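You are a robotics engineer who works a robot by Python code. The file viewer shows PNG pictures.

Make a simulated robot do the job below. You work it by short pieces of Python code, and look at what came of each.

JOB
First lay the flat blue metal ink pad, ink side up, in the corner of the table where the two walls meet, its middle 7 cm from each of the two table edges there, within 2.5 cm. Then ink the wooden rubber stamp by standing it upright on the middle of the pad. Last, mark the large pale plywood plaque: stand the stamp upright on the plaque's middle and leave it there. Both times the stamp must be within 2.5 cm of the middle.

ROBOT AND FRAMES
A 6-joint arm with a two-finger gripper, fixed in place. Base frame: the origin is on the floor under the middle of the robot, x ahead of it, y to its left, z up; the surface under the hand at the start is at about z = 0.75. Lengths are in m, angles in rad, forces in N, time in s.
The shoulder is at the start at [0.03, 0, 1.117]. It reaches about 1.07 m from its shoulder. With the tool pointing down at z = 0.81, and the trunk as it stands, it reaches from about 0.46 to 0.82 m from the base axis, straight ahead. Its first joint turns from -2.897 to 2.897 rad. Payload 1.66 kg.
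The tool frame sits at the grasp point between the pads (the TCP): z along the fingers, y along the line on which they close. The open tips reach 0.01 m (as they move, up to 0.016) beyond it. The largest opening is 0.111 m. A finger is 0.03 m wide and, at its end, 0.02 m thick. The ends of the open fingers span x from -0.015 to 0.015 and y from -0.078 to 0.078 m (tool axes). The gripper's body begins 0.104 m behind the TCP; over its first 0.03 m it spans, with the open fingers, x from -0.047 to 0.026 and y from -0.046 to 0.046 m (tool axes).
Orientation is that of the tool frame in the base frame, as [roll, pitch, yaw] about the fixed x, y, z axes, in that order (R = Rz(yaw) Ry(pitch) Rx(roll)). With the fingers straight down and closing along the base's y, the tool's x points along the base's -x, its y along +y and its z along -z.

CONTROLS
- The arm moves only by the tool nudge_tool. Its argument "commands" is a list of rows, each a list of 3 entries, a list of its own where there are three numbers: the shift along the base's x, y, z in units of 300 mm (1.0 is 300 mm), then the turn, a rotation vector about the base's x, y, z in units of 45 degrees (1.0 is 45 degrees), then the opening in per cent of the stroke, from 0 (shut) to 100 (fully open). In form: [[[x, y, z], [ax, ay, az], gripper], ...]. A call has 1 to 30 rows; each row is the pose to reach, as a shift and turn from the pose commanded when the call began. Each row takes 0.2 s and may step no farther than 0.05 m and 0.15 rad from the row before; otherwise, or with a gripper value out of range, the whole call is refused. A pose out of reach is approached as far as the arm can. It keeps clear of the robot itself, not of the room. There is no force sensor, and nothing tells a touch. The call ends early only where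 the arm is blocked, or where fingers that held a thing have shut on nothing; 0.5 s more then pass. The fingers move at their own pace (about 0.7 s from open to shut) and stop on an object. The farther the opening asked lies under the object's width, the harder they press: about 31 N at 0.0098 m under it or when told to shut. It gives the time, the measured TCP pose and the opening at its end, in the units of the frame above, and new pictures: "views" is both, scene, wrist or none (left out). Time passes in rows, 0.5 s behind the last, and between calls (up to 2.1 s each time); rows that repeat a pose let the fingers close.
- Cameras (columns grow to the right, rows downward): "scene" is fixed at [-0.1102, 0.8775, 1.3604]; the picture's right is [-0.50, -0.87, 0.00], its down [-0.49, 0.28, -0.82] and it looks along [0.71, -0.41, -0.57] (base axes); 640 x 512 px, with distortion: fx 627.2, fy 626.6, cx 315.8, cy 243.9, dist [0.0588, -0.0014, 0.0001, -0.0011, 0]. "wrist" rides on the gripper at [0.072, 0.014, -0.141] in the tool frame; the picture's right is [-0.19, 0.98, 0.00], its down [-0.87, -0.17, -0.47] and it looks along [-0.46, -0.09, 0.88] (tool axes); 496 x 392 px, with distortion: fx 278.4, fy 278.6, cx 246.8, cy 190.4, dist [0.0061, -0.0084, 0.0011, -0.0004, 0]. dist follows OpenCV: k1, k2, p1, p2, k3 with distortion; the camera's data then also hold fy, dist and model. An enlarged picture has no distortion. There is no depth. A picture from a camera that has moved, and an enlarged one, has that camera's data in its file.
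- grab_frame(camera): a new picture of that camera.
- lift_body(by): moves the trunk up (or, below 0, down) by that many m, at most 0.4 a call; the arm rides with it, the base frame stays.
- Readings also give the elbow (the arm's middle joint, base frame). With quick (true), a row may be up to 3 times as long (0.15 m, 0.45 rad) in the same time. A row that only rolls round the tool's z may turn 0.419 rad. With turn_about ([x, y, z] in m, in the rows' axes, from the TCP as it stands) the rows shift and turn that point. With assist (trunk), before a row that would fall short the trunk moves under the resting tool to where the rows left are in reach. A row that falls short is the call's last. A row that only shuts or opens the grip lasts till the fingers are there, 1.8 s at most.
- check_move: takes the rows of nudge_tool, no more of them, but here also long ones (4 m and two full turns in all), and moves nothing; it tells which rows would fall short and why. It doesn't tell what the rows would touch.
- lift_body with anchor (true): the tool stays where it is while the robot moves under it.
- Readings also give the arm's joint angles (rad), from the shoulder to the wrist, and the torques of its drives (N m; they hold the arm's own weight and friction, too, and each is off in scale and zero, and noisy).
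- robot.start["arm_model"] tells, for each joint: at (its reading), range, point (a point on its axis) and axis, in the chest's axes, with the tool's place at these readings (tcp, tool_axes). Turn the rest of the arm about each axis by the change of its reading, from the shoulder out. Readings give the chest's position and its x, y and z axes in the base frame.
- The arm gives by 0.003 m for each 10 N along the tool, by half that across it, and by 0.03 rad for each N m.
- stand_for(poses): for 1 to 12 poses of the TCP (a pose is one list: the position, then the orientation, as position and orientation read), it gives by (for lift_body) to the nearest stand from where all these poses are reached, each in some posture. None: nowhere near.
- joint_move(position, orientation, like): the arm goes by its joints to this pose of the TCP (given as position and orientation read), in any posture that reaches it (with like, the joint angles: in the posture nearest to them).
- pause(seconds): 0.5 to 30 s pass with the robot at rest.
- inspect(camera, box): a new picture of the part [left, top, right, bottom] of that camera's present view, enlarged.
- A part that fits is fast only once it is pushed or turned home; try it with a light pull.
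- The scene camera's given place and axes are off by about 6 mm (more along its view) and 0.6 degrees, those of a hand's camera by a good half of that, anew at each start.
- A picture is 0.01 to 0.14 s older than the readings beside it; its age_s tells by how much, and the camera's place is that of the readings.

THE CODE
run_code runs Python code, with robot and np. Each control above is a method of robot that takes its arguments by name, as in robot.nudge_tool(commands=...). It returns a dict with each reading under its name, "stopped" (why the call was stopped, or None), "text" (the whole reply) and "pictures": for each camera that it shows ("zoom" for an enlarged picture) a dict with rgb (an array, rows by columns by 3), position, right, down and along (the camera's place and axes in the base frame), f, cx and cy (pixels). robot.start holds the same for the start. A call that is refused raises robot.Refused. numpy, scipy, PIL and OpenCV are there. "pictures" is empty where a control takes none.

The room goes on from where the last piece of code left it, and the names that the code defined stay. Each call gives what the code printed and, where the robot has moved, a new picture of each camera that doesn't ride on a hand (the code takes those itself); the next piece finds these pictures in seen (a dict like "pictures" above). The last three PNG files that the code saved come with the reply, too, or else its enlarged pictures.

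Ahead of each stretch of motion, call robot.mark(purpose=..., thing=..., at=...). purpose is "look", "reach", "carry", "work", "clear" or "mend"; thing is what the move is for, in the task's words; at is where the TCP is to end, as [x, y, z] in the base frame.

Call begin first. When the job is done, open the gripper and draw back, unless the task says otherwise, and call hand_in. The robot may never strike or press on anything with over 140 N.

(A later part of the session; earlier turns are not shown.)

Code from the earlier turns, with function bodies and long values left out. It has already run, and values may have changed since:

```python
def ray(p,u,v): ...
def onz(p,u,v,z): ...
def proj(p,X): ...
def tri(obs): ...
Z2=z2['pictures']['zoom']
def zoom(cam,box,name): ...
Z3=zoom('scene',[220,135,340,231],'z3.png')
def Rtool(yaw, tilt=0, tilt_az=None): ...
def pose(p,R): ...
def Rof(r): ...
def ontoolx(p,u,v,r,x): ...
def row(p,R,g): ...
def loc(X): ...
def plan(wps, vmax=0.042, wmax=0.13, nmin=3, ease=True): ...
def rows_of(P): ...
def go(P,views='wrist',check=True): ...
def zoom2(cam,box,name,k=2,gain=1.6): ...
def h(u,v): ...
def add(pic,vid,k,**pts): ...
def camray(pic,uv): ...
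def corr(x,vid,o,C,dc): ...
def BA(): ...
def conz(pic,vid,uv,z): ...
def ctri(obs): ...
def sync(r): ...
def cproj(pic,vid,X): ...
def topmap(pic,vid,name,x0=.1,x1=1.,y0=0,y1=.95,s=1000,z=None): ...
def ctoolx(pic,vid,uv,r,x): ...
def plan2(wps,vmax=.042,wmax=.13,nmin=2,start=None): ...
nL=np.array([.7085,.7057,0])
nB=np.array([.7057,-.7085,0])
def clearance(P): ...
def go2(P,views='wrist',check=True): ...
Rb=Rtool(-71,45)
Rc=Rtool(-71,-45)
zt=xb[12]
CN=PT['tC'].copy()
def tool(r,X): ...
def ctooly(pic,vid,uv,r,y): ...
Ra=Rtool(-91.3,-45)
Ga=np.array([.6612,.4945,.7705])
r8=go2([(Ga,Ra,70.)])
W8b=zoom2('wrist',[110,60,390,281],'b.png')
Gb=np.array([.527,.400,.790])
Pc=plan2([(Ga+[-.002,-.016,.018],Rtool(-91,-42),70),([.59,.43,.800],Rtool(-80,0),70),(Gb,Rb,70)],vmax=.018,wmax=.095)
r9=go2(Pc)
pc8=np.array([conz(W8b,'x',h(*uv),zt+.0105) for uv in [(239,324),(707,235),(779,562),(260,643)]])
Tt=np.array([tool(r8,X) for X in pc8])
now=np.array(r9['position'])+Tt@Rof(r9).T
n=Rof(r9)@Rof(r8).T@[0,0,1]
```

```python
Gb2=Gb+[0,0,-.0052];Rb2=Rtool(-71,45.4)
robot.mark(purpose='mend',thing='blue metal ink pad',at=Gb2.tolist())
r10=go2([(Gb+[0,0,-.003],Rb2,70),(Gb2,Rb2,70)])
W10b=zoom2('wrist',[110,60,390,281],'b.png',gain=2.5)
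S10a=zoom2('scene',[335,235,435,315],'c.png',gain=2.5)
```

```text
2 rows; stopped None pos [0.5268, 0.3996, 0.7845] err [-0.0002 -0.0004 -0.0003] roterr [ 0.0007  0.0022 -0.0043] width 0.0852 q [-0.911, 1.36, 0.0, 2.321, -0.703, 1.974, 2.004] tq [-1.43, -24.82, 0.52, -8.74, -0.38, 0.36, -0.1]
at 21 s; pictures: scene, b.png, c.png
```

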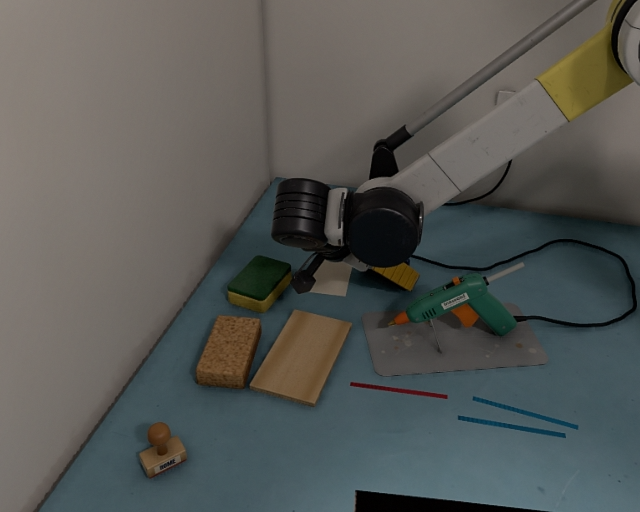

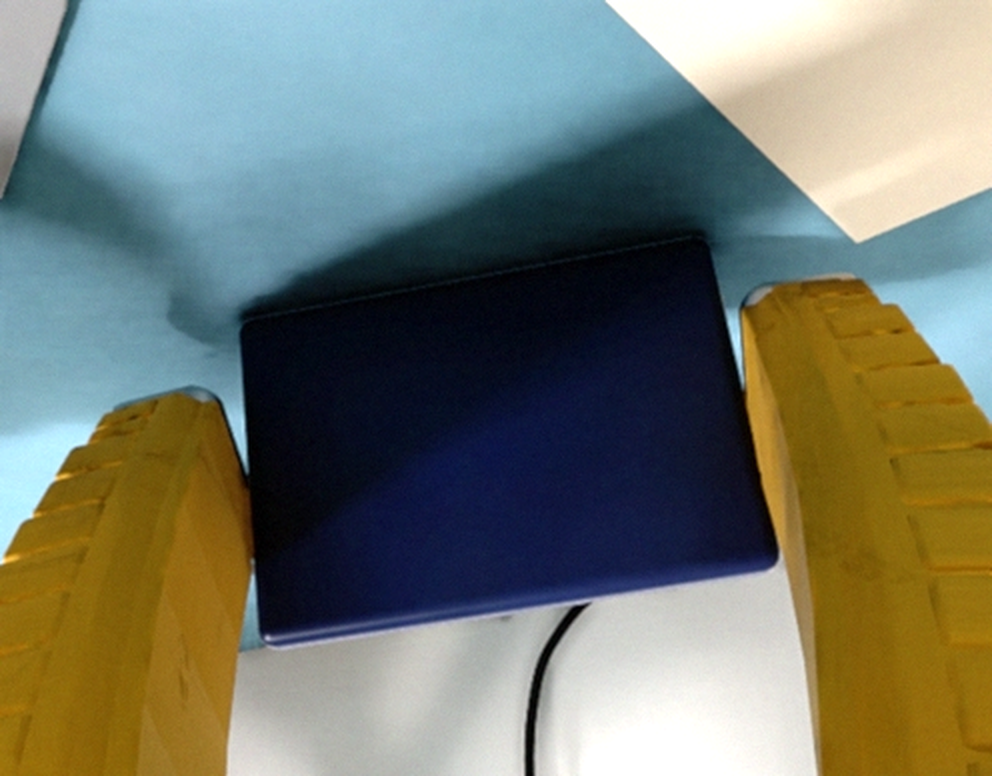

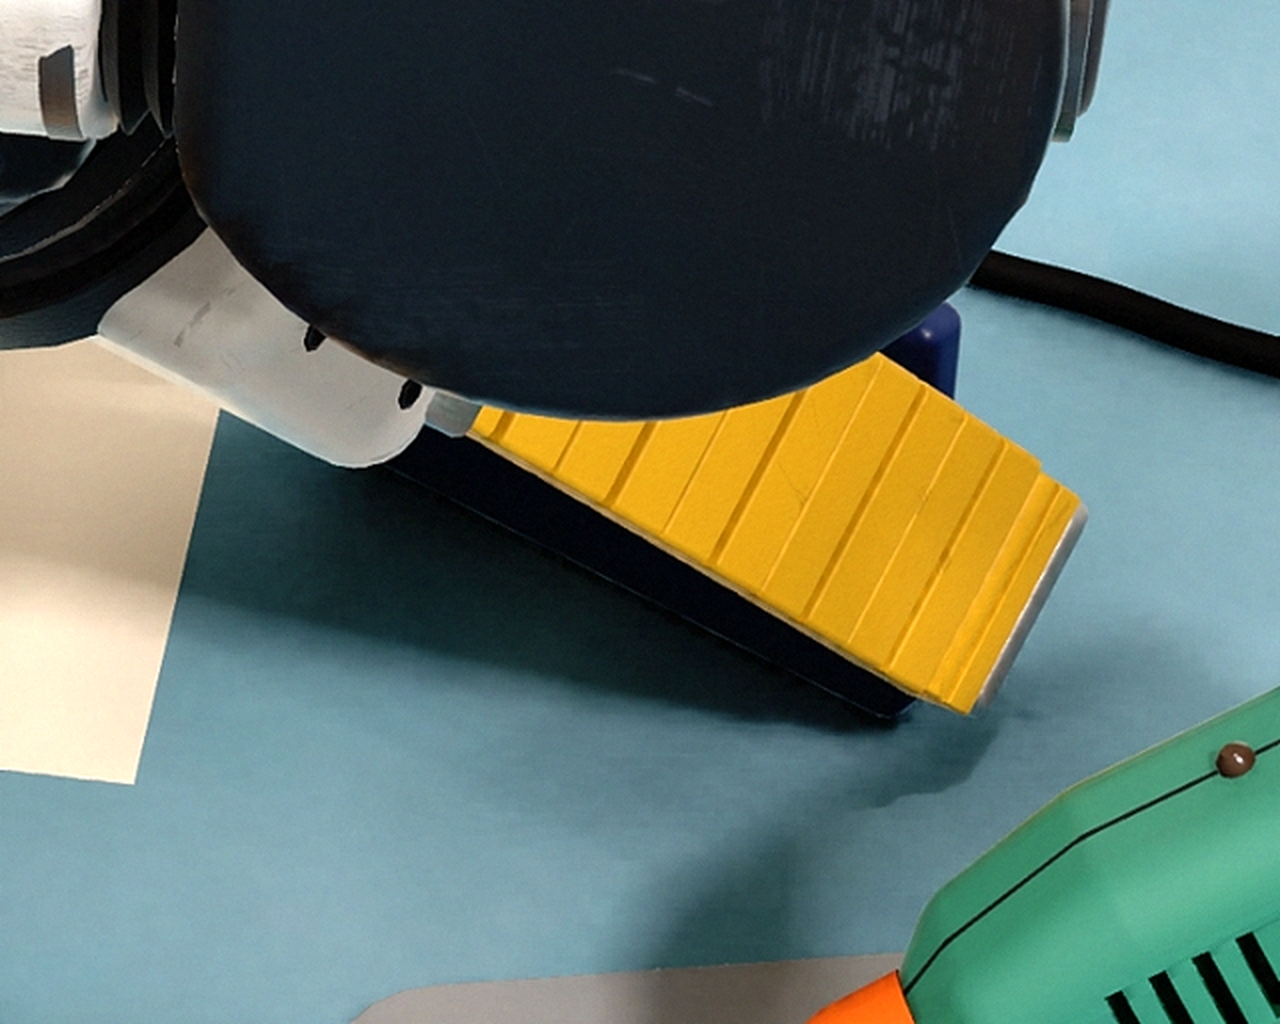

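```python
Gb3=Gb2+[0,0,.0008]
robot.mark(purpose='mend',thing='blue metal ink pad',at=Gb3.tolist())
r11=go2([(Gb3,Rb2,74),(Gb3,Rb2,80),(Gb3,Rb2,97)])
W11b=zoom2('wrist',[110,60,390,281],'b.png',gain=2.5)
S11a=zoom2('scene',[335,235,435,315],'c.png',gain=2.5)
```

```text
3 rows; stopped None pos [0.5273, 0.3993, 0.7838] err [ 0.0003 -0.0007 -0.0018] roterr [-0.0012 -0.0016 -0.0013] width 0.1081 q [-0.911, 1.36, 0.0, 2.323, -0.705, 1.972, 2.004] tq [-0.88, -25.05, 0.45, -9.9, -1.03, 0.4, 0.0]
at 23 s; pictures: scene, b.png, c.png
```

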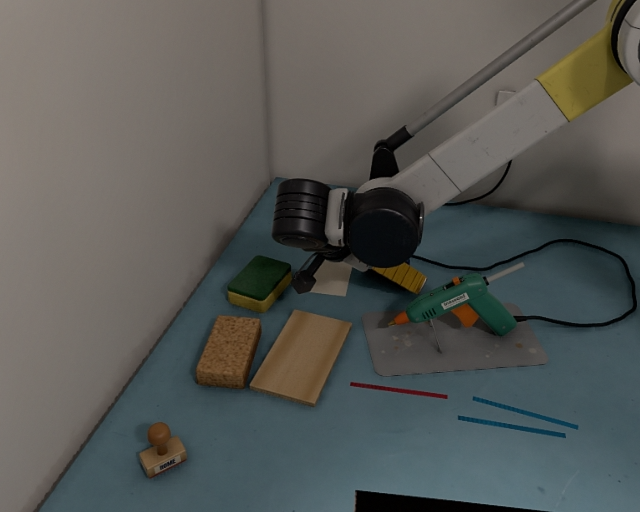

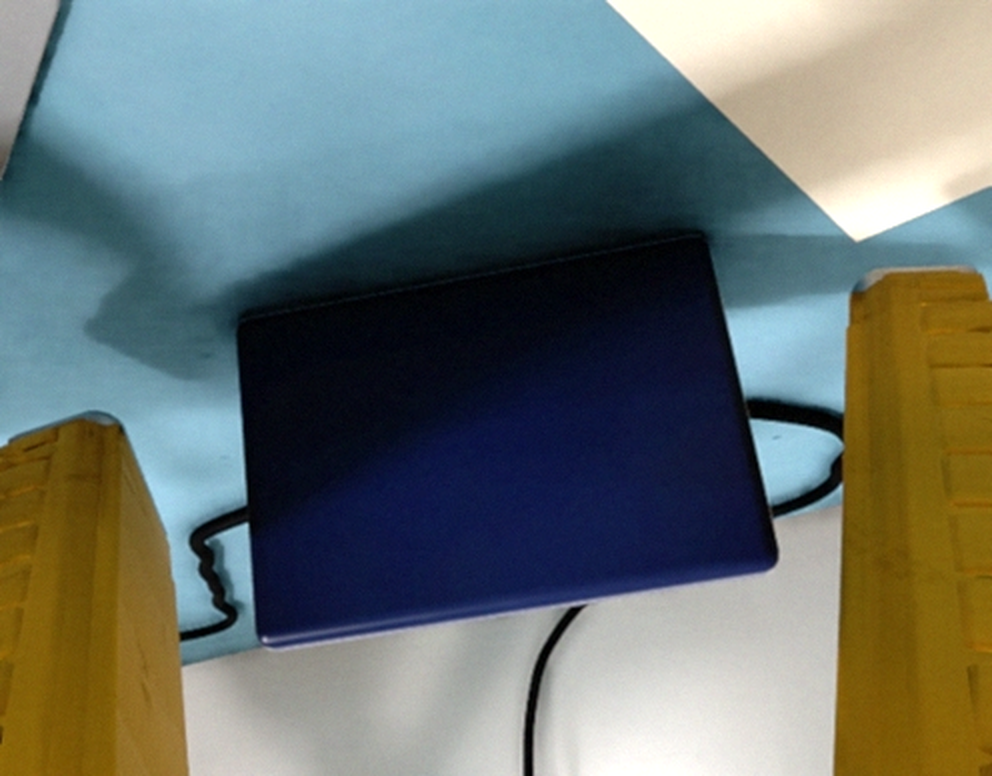

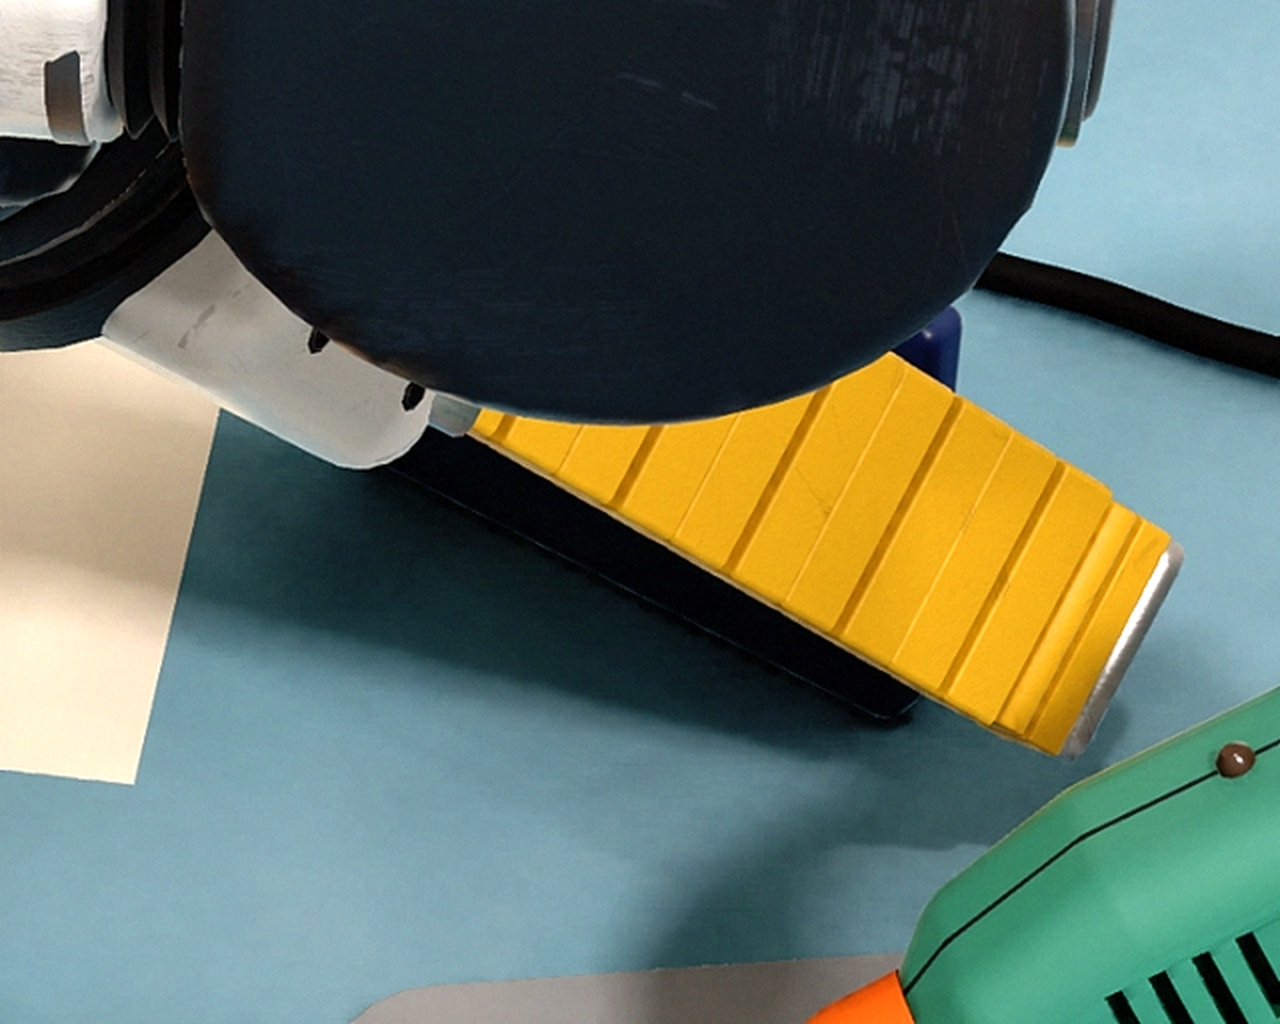

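```python
Gc=np.array([.5350,.3760,.7805])
Pd=plan2([([.531,.388,.802],Rtool(-71,0),97),(Gc,Rc,92)],vmax=.02,wmax=.125);clearance(Pd)
robot.mark(purpose='mend',thing='blue metal ink pad',at=Gc.tolist())
r12=go2(Pd)
W12b=zoom2('wrist',[110,60,390,281],'b.png',gain=2)
S12a=zoom2('scene',[335,215,445,303],'c.png',gain=2)
```

```text
min clearance: left wall, back wall, tips/table, body/table, wrist/table, -r [ 0.1513  0.0638  0.0103  0.066   0.1476 -0.7149]
15 rows; stopped None pos [0.5362, 0.3754, 0.7784] err [ 0.0012 -0.0006 -0.0021] roterr [-0.0026 -0.0028 -0.0052] width 0.1031 q [-0.356, 1.166, 0.0, 2.672, 0.782, 1.55, 1.59] tq [-0.67, -22.16, 0.27, -7.55, 1.44, -0.04, -0.05]
at 26 s; pictures: scene, b.png, c.png
```

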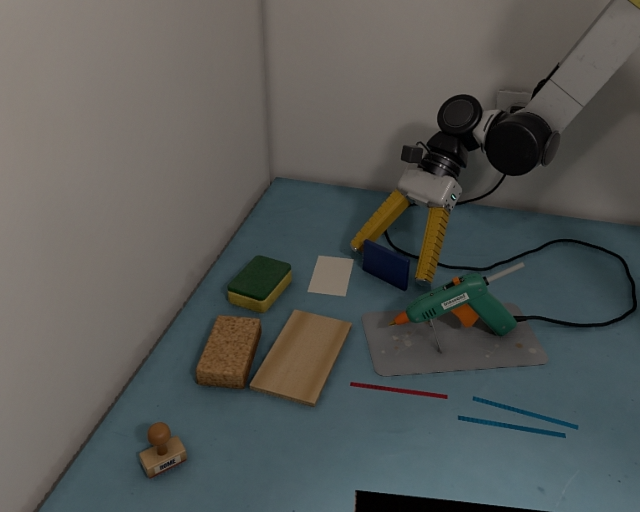

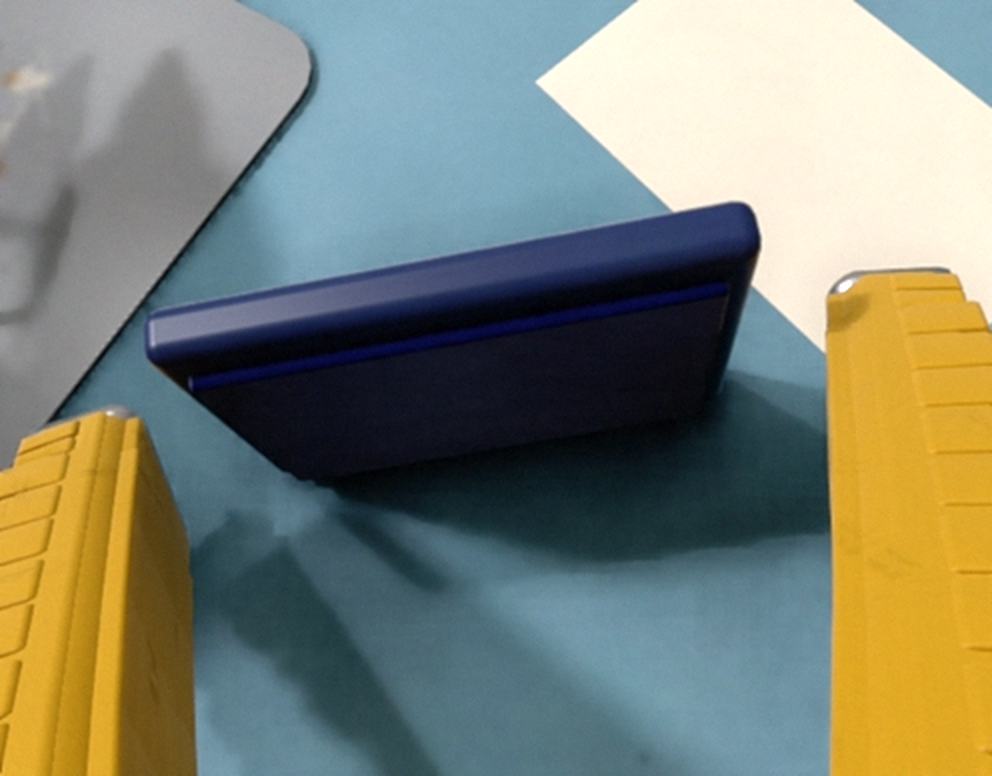

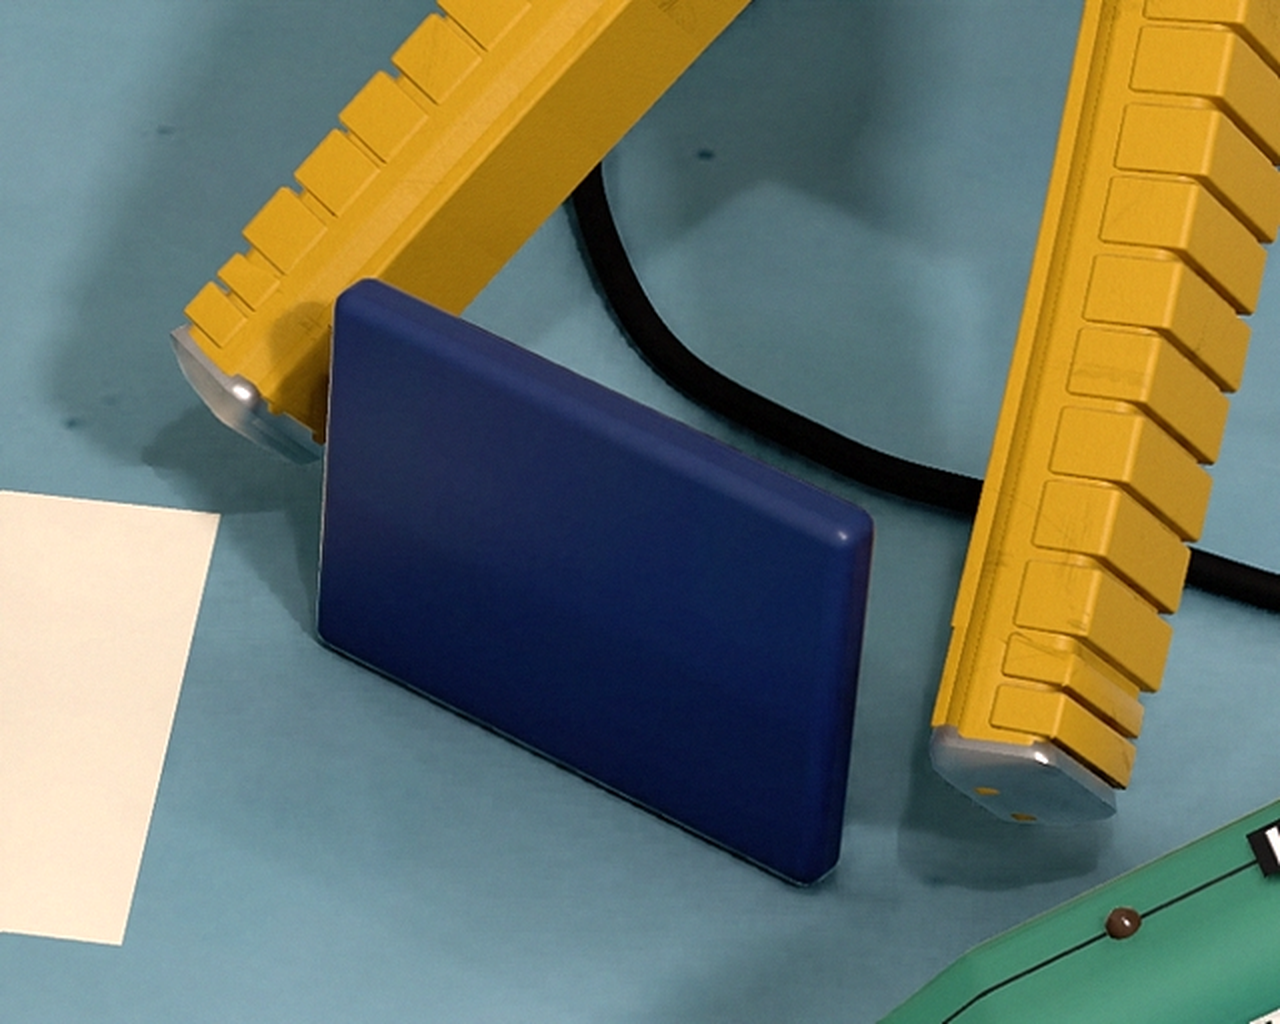

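```python
fdir=np.array([np.cos(np.radians(109)),np.sin(np.radians(109)),0]);adir=np.array([fdir[1],-fdir[0],0]);T=np.array(r12['position'])
def rel(X): return np.array([(X-T)@fdir,(X-T)@adir,X[2]-T[2]])
print('wrist',[rel(conz(W12b,'x',h(*uv),zt+.057)) for uv in [(146,314),(750,197),(763,245),(146,366)]])
print('scene bottom',[rel(conz(S12a,'s',h(*uv),zt+.0008)) for uv in [(319,640),(803,886)]])
print('scene finger',rel(T+Rof(r12)@ctooly(S12a,'s',h(932,725),r12,-.0565)),'model',rel(T+Rof(r12)@[.0125,-.0565,.008]))
```

```text
wrist [array([ 0.0202, -0.0438,  0.0283]), array([0.0206, 0.0423, 0.0283]), array([0.0131, 0.0424, 0.0283]), array([ 0.0121, -0.044 ,  0.0283])]
scene bottom [array([ 0.0179,  0.0404, -0.0279]), array([ 0.0182, -0.0424, -0.0279])]
scene finger [ 0.0132 -0.0564  0.0036] model [ 0.0148 -0.0564  0.003 ]
at 26 s; pictures: none, as the robot has not moved
```

```python
Gc2=Gc+.0018*fdir-.0008*adir
robot.mark(purpose='mend',thing='blue metal ink pad',at=Gc2.tolist())
r13=go2([(Gc2,Rc,86),(Gc2,Rc,70)])
W13b=zoom2('wrist',[110,60,390,281],'b.png',gain=2)
S13a=zoom2('scene',[335,215,445,303],'c.png',gain=2)
```

```text
2 rows; stopped None pos [0.5353, 0.3769, 0.7789] err [ 0.0016 -0.0005 -0.0016] roterr [-0.0026 -0.0028 -0.0052] width 0.084 q [-0.358, 1.164, 0.0, 2.676, 0.782, 1.55, 1.592] tq [-0.67, -21.68, 0.65, -7.3, 1.33, -0.11, -0.06]
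at 27 s; pictures: scene, b.png, c.png
```

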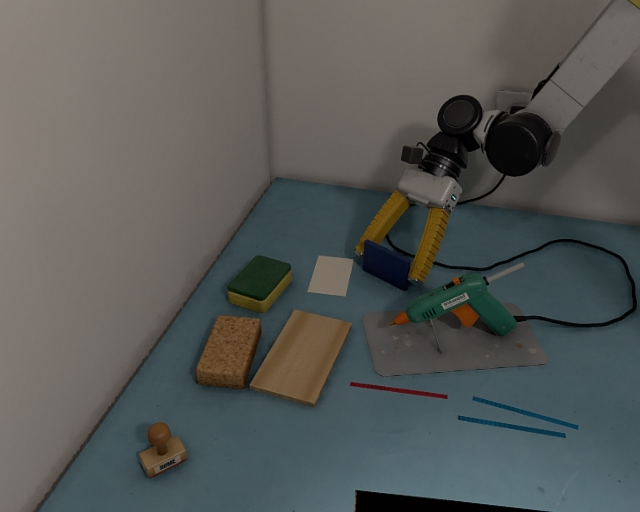

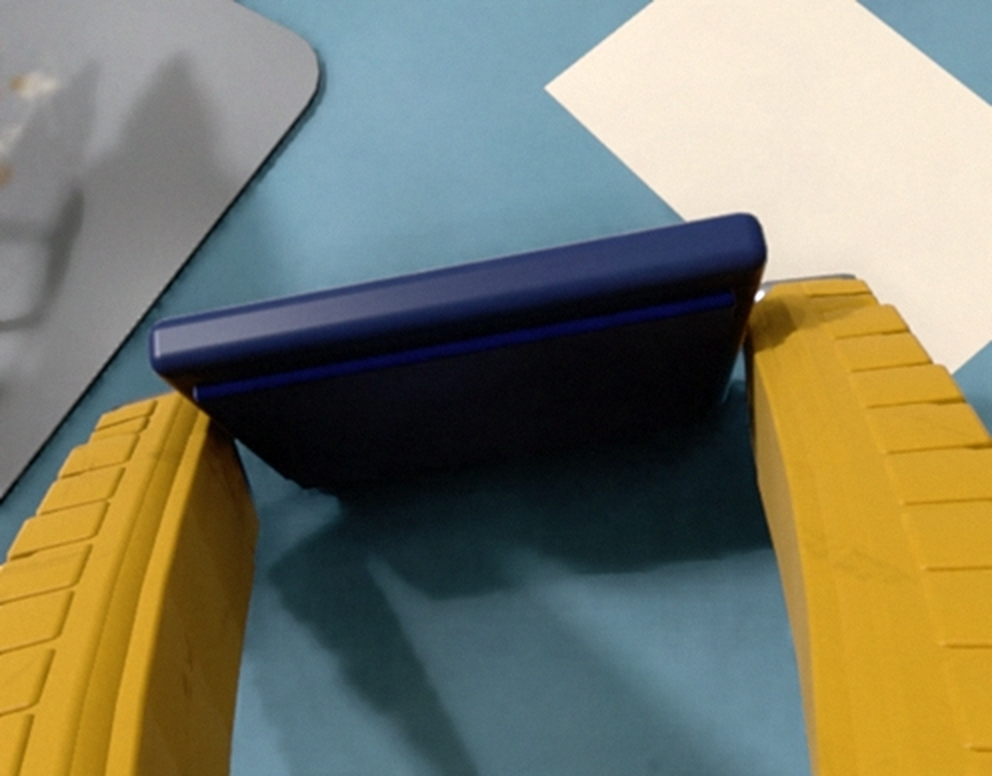

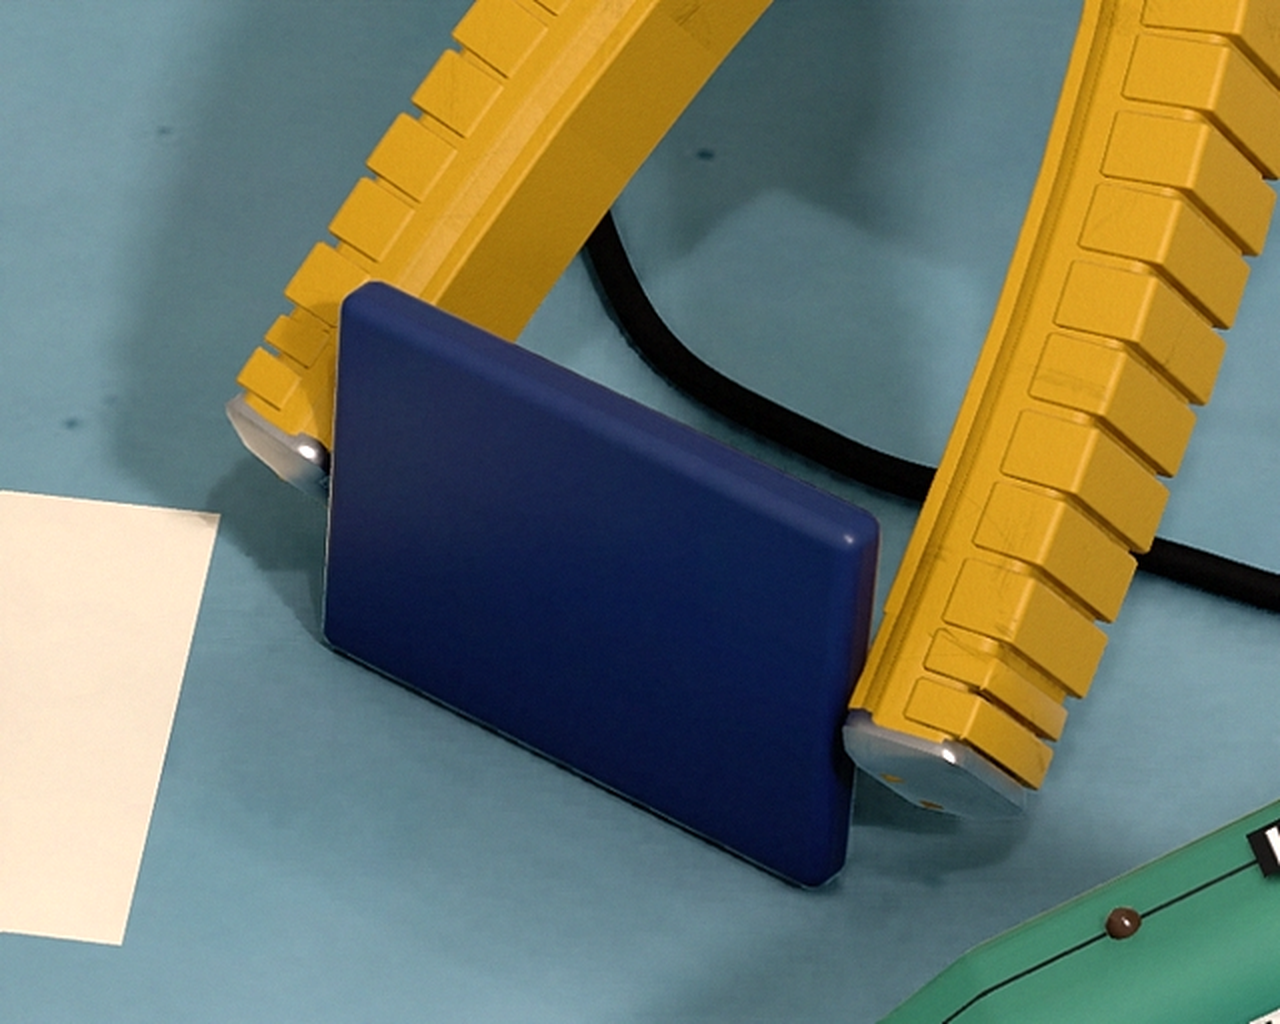

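```python
Gd=np.array([.818,.3855,.779]);Rd=Rtool(0,45.2)
Pe=plan2([([.540,.380,.793],Rtool(-71,-37),70),([.60,.385,.795],Rtool(-57,15),70),([.70,.3855,.785],Rtool(-25,42),70),(Gd,Rd,70)],vmax=.02,wmax=.10);clearance(Pe);print(len(Pe))
padT=np.array([Rc.T@(a*adir+f*fdir+[0,0,z]) for a in(-.0425,.0425) for f in(.008,.0185) for z in(-.029,.030)])
print(np.array([(p+padT@R.T)[:,2].min()-zt for p,R,g in Pe]))
robot.mark(purpose='carry',thing='blue metal ink pad',at=Gd.tolist())
r14=go2(Pe)
W14a=zoom2('wrist',[0,0,496,392],'a.png',gain=2)
W14b=zoom2('wrist',[110,60,390,281],'b.png',gain=2)
S14a=zoom2('scene',[235,160,345,248],'c.png',gain=2)
```

```text
min clearance: left wall, back wall, tips/table, body/table, wrist/table, -r [ 0.0315  0.0308  0.0088  0.0529  0.145  -0.7221]
27
[0.004  0.0106 0.0115 0.0108 0.0104 0.0103 0.0105 0.0107 0.0112 0.0119
 0.013  0.0144 0.0151 0.0151 0.0149 0.0148 0.0148 0.0149 0.0151 0.0151
 0.0144 0.0134 0.0121 0.0113 0.0109 0.0108 0.0107]
27 rows; stopped None pos [0.8186, 0.3848, 0.777] err [ 0.0006 -0.0007 -0.002 ] roterr [ 0.0003 -0.0031 -0.0003] width 0.0834 q [-0.562, 1.382, 0.0, 2.316, -0.497, 0.925, 0.733] tq [-0.61, -26.86, 0.51, -11.07, -0.63, -1.03, 0.03]
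at 33 s; pictures: scene, a.png, b.png, c.png
```

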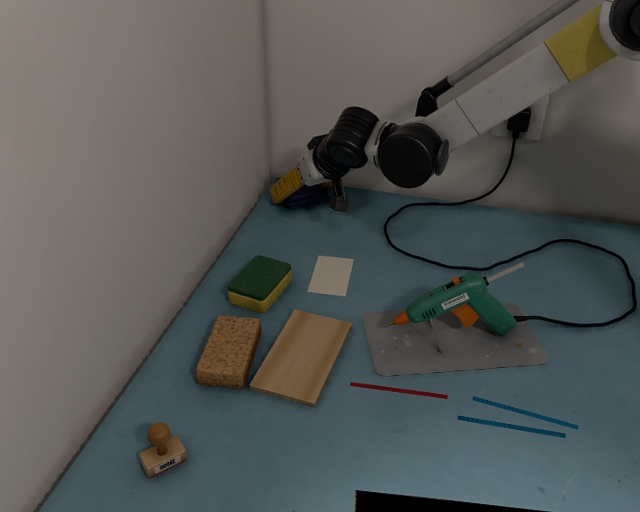

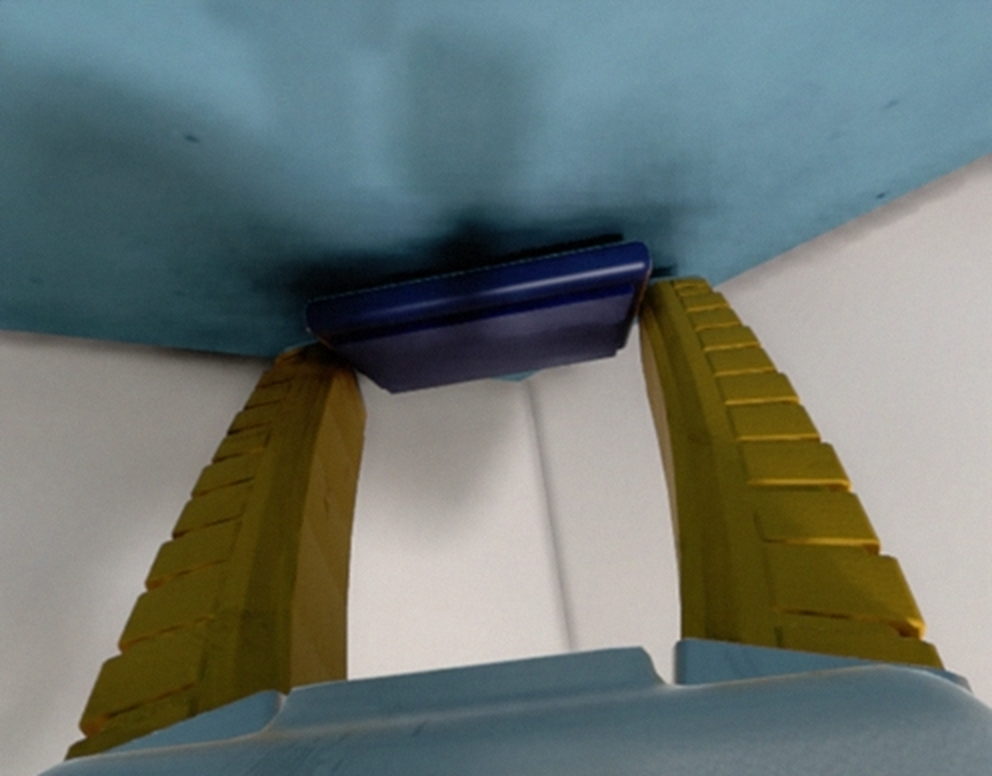

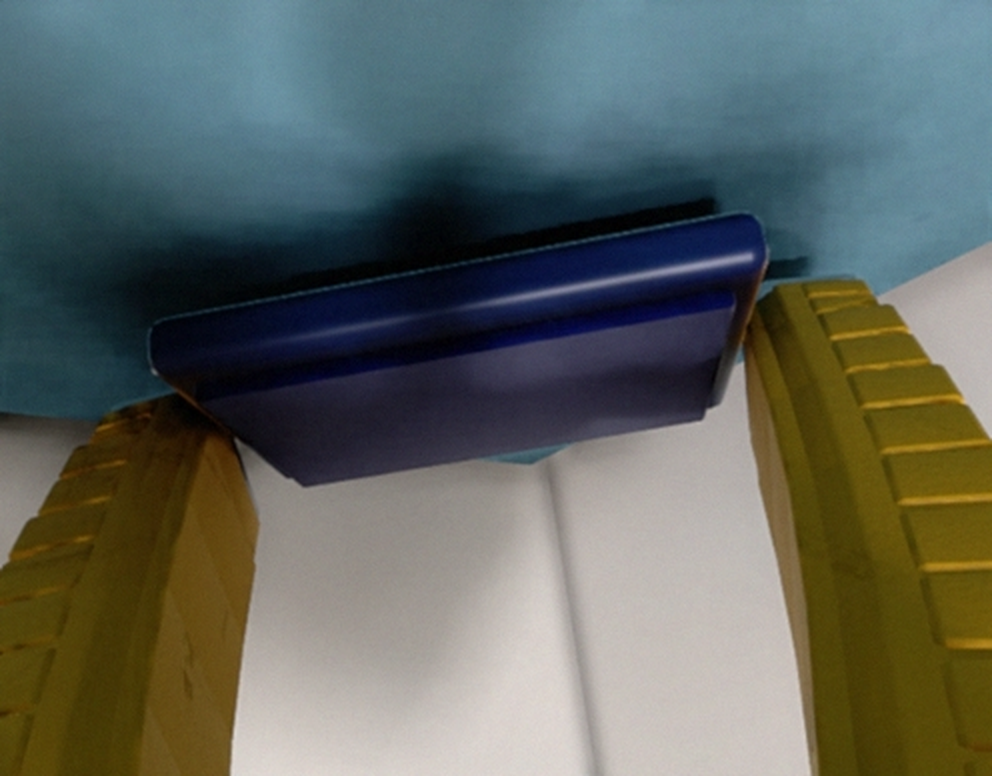

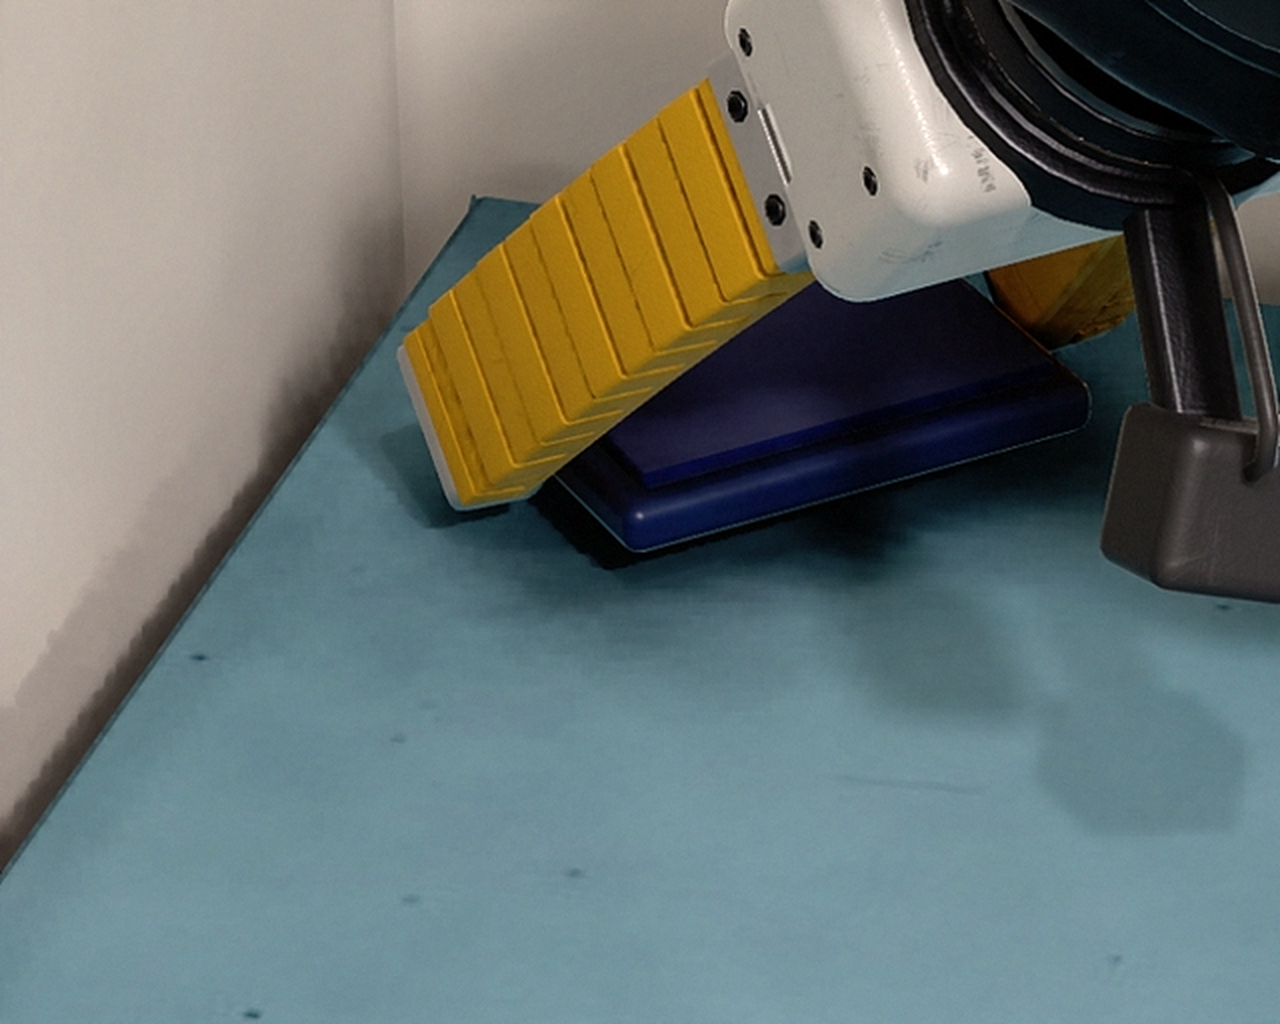

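```python
print('corner',conz(W14b,'x',h(530,464),zt),CN)
print('left',[(CN-conz(W14a,'x',h(*uv),zt))@nL for uv in [(990,154),(716,288)]],'back',[(CN-conz(W14a,'x',h(*uv),zt))@nB for uv in [(0,329),(270,358)]])
print('edges s',(CN-conz(Z3,'s',(97,511),zt))@nL,(CN-conz(Z3,'s',(639,269),zt))@nB)
TG=CN-.07*nL-.07*nB;print(TG)
Ge=np.array([TG[0]-.0003,TG[1]+.0005,.7703])
robot.mark(purpose='carry',thing='blue metal ink pad',at=Ge.tolist())
r15=go2([(Ge+[-.003,0,.005],Rd,70),(Ge+[0,0,.002],Rd,70),(Ge,Rd,70)])
S15a=zoom2('scene',[235,160,345,248],'c.png',gain=2)
```

```text
corner [0.924  0.3848 0.7497] [0.9271 0.3857 0.7497]
left [np.float64(0.0028659449944426194), np.float64(0.0013071158839780771)] back [np.float64(0.0011973613696443298), np.float64(-0.00039199060889042906)]
edges s 0.0009650812032596817 -0.0008030834192265029
[0.8281 0.3859 0.7497]
3 rows; stopped None pos [0.8279, 0.387, 0.7691] err [ 0.0001  0.0006 -0.0012] roterr [ 0.0003 -0.0031 -0.0023] width 0.0834 q [-0.557, 1.424, 0.0, 2.286, -0.494, 0.923, 0.728] tq [-0.71, -26.21, 0.81, -11.82, -0.59, -1.02, 0.0]
at 34 s; pictures: scene, c.png
```

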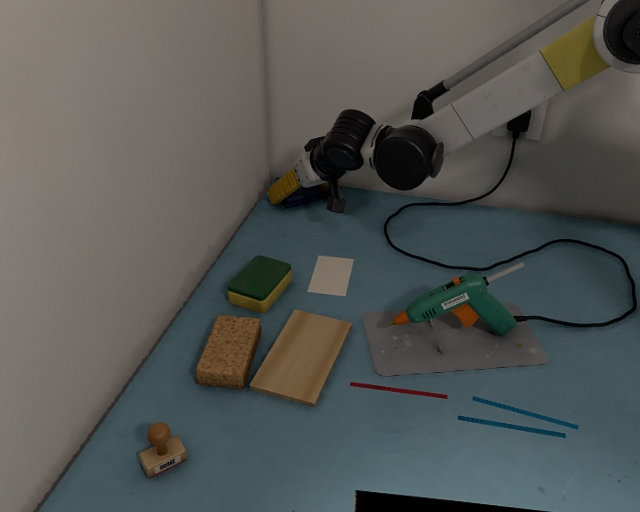

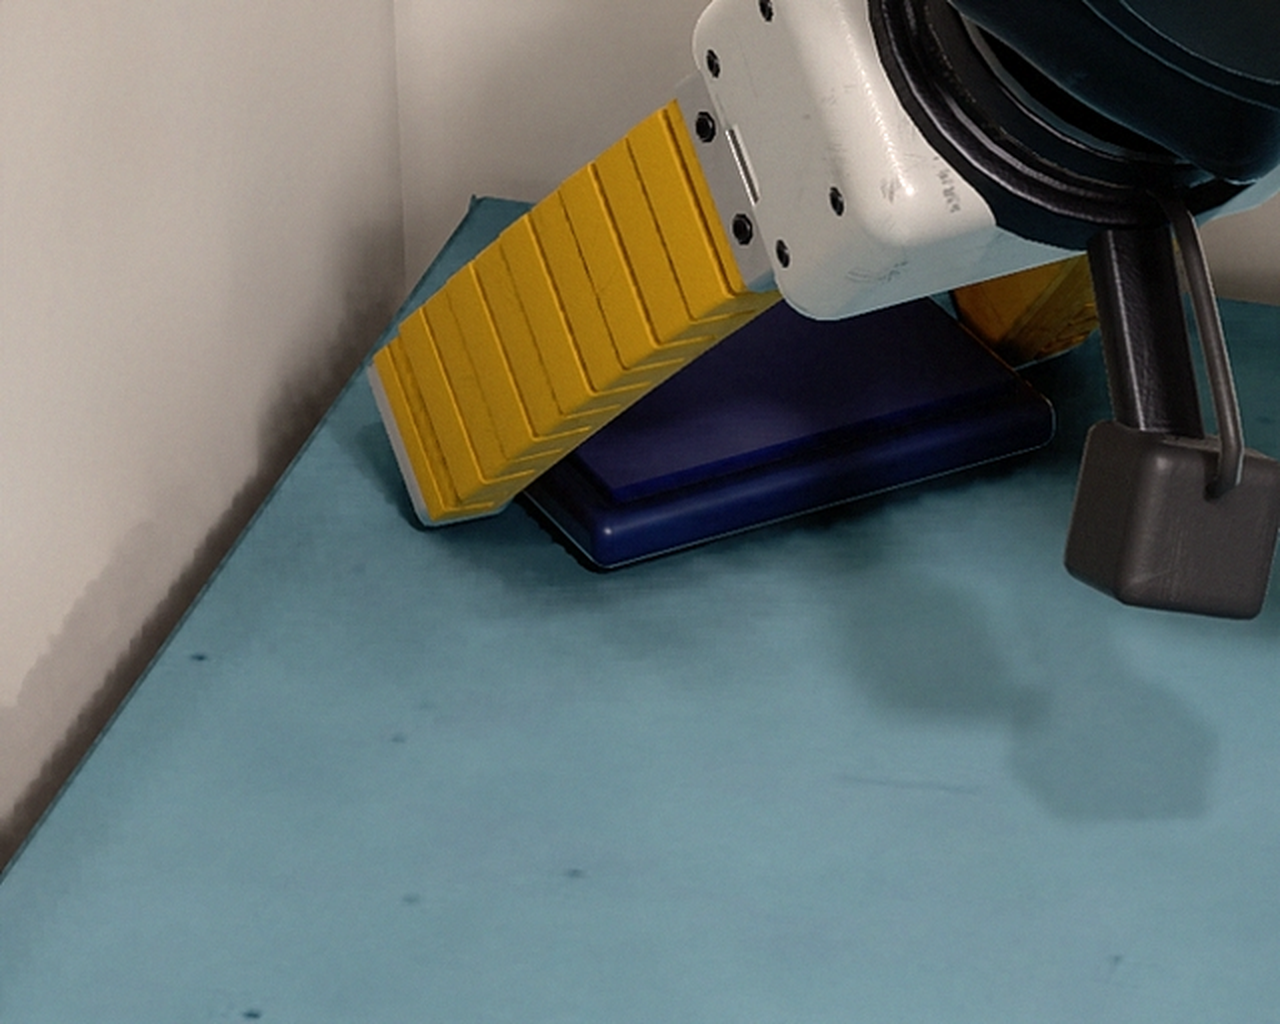

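```python
blk=np.array([conz(Z2,'s',uv,zt+.018) for uv in [(218,394),(438,287),(388,203),(174,303)]]);print(blk,blk.mean(0))
for z in (.795,.80,.805): print(conz(Z2,'s',(286,193),z))
K0=np.array([*blk.mean(0)[:2],.799]);Rs=Rtool(64,28);preS=K0-.07*Rs[:,2]
Ge2=Ge+[0,0,-.0005]
P1=[(Ge2,Rd,78),(Ge2,Rd,86)]
P2=plan2([(Ge+[-.025,0,.035],Rtool(0,44),86),([.72,.40,.85],Rtool(12,39),82),([.48,.61,.88],Rtool(46,31),60),(preS,Rs,50)],start=P1[-1]);clearance(P1+P2)
robot.mark(purpose='clear',thing='blue metal ink pad',at=Ge2.tolist())
r16=go2(P1,views=None)
assert r16['width']>.092
robot.mark(purpose='reach',thing='wooden rubber stamp',at=preS.tolist())
r17=go2(P2)
W17=zoom2('wrist',[160,60,340,202],'a.png',gain=1.8)
S17a=zoom2('scene',[235,160,345,248],'c.png',gain=2)
S17b=zoom2('scene',[80,360,250,496],'b.png',gain=2)
```

```text
[[0.3568 0.8239 0.7677]
 [0.3597 0.7785 0.7677]
 [0.3843 0.7803 0.7677]
 [0.3816 0.8253 0.7677]] [0.3706 0.802  0.7677]
[0.3734 0.8013 0.795 ]
[0.3692 0.8019 0.8   ]
[0.3649 0.8026 0.805 ]
min clearance: left wall, back wall, tips/table, body/table, wrist/table, -r [ 0.0177  0.0183 -0.0004  0.0443  0.1363 -0.7309]
2 rows; stopped None pos [0.8289, 0.3853, 0.768] err [ 0.0011 -0.0011 -0.0018] roterr [ 0.0003 -0.0031 -0.0023] width 0.096 q [-0.557, 1.428, 0.0, 2.288, -0.494, 0.923, 0.728] tq [-0.88, -26.39, 0.28, -11.43, -0.63, -0.94, 0.01]
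19 rows; stopped None pos [0.3567, 0.7731, 0.8606] err [ 0.0005  0.0006 -0.0002] roterr [ 0.001  -0.0009 -0.0006] width 0.055 q [-1.178, 1.124, 0.0, 2.183, -0.033, 1.08, 0.07] tq [-0.91, -25.0, 0.45, -12.13, -0.01, -0.74, 0.07]
at 40 s; pictures: scene, a.png, c.png, b.png
```

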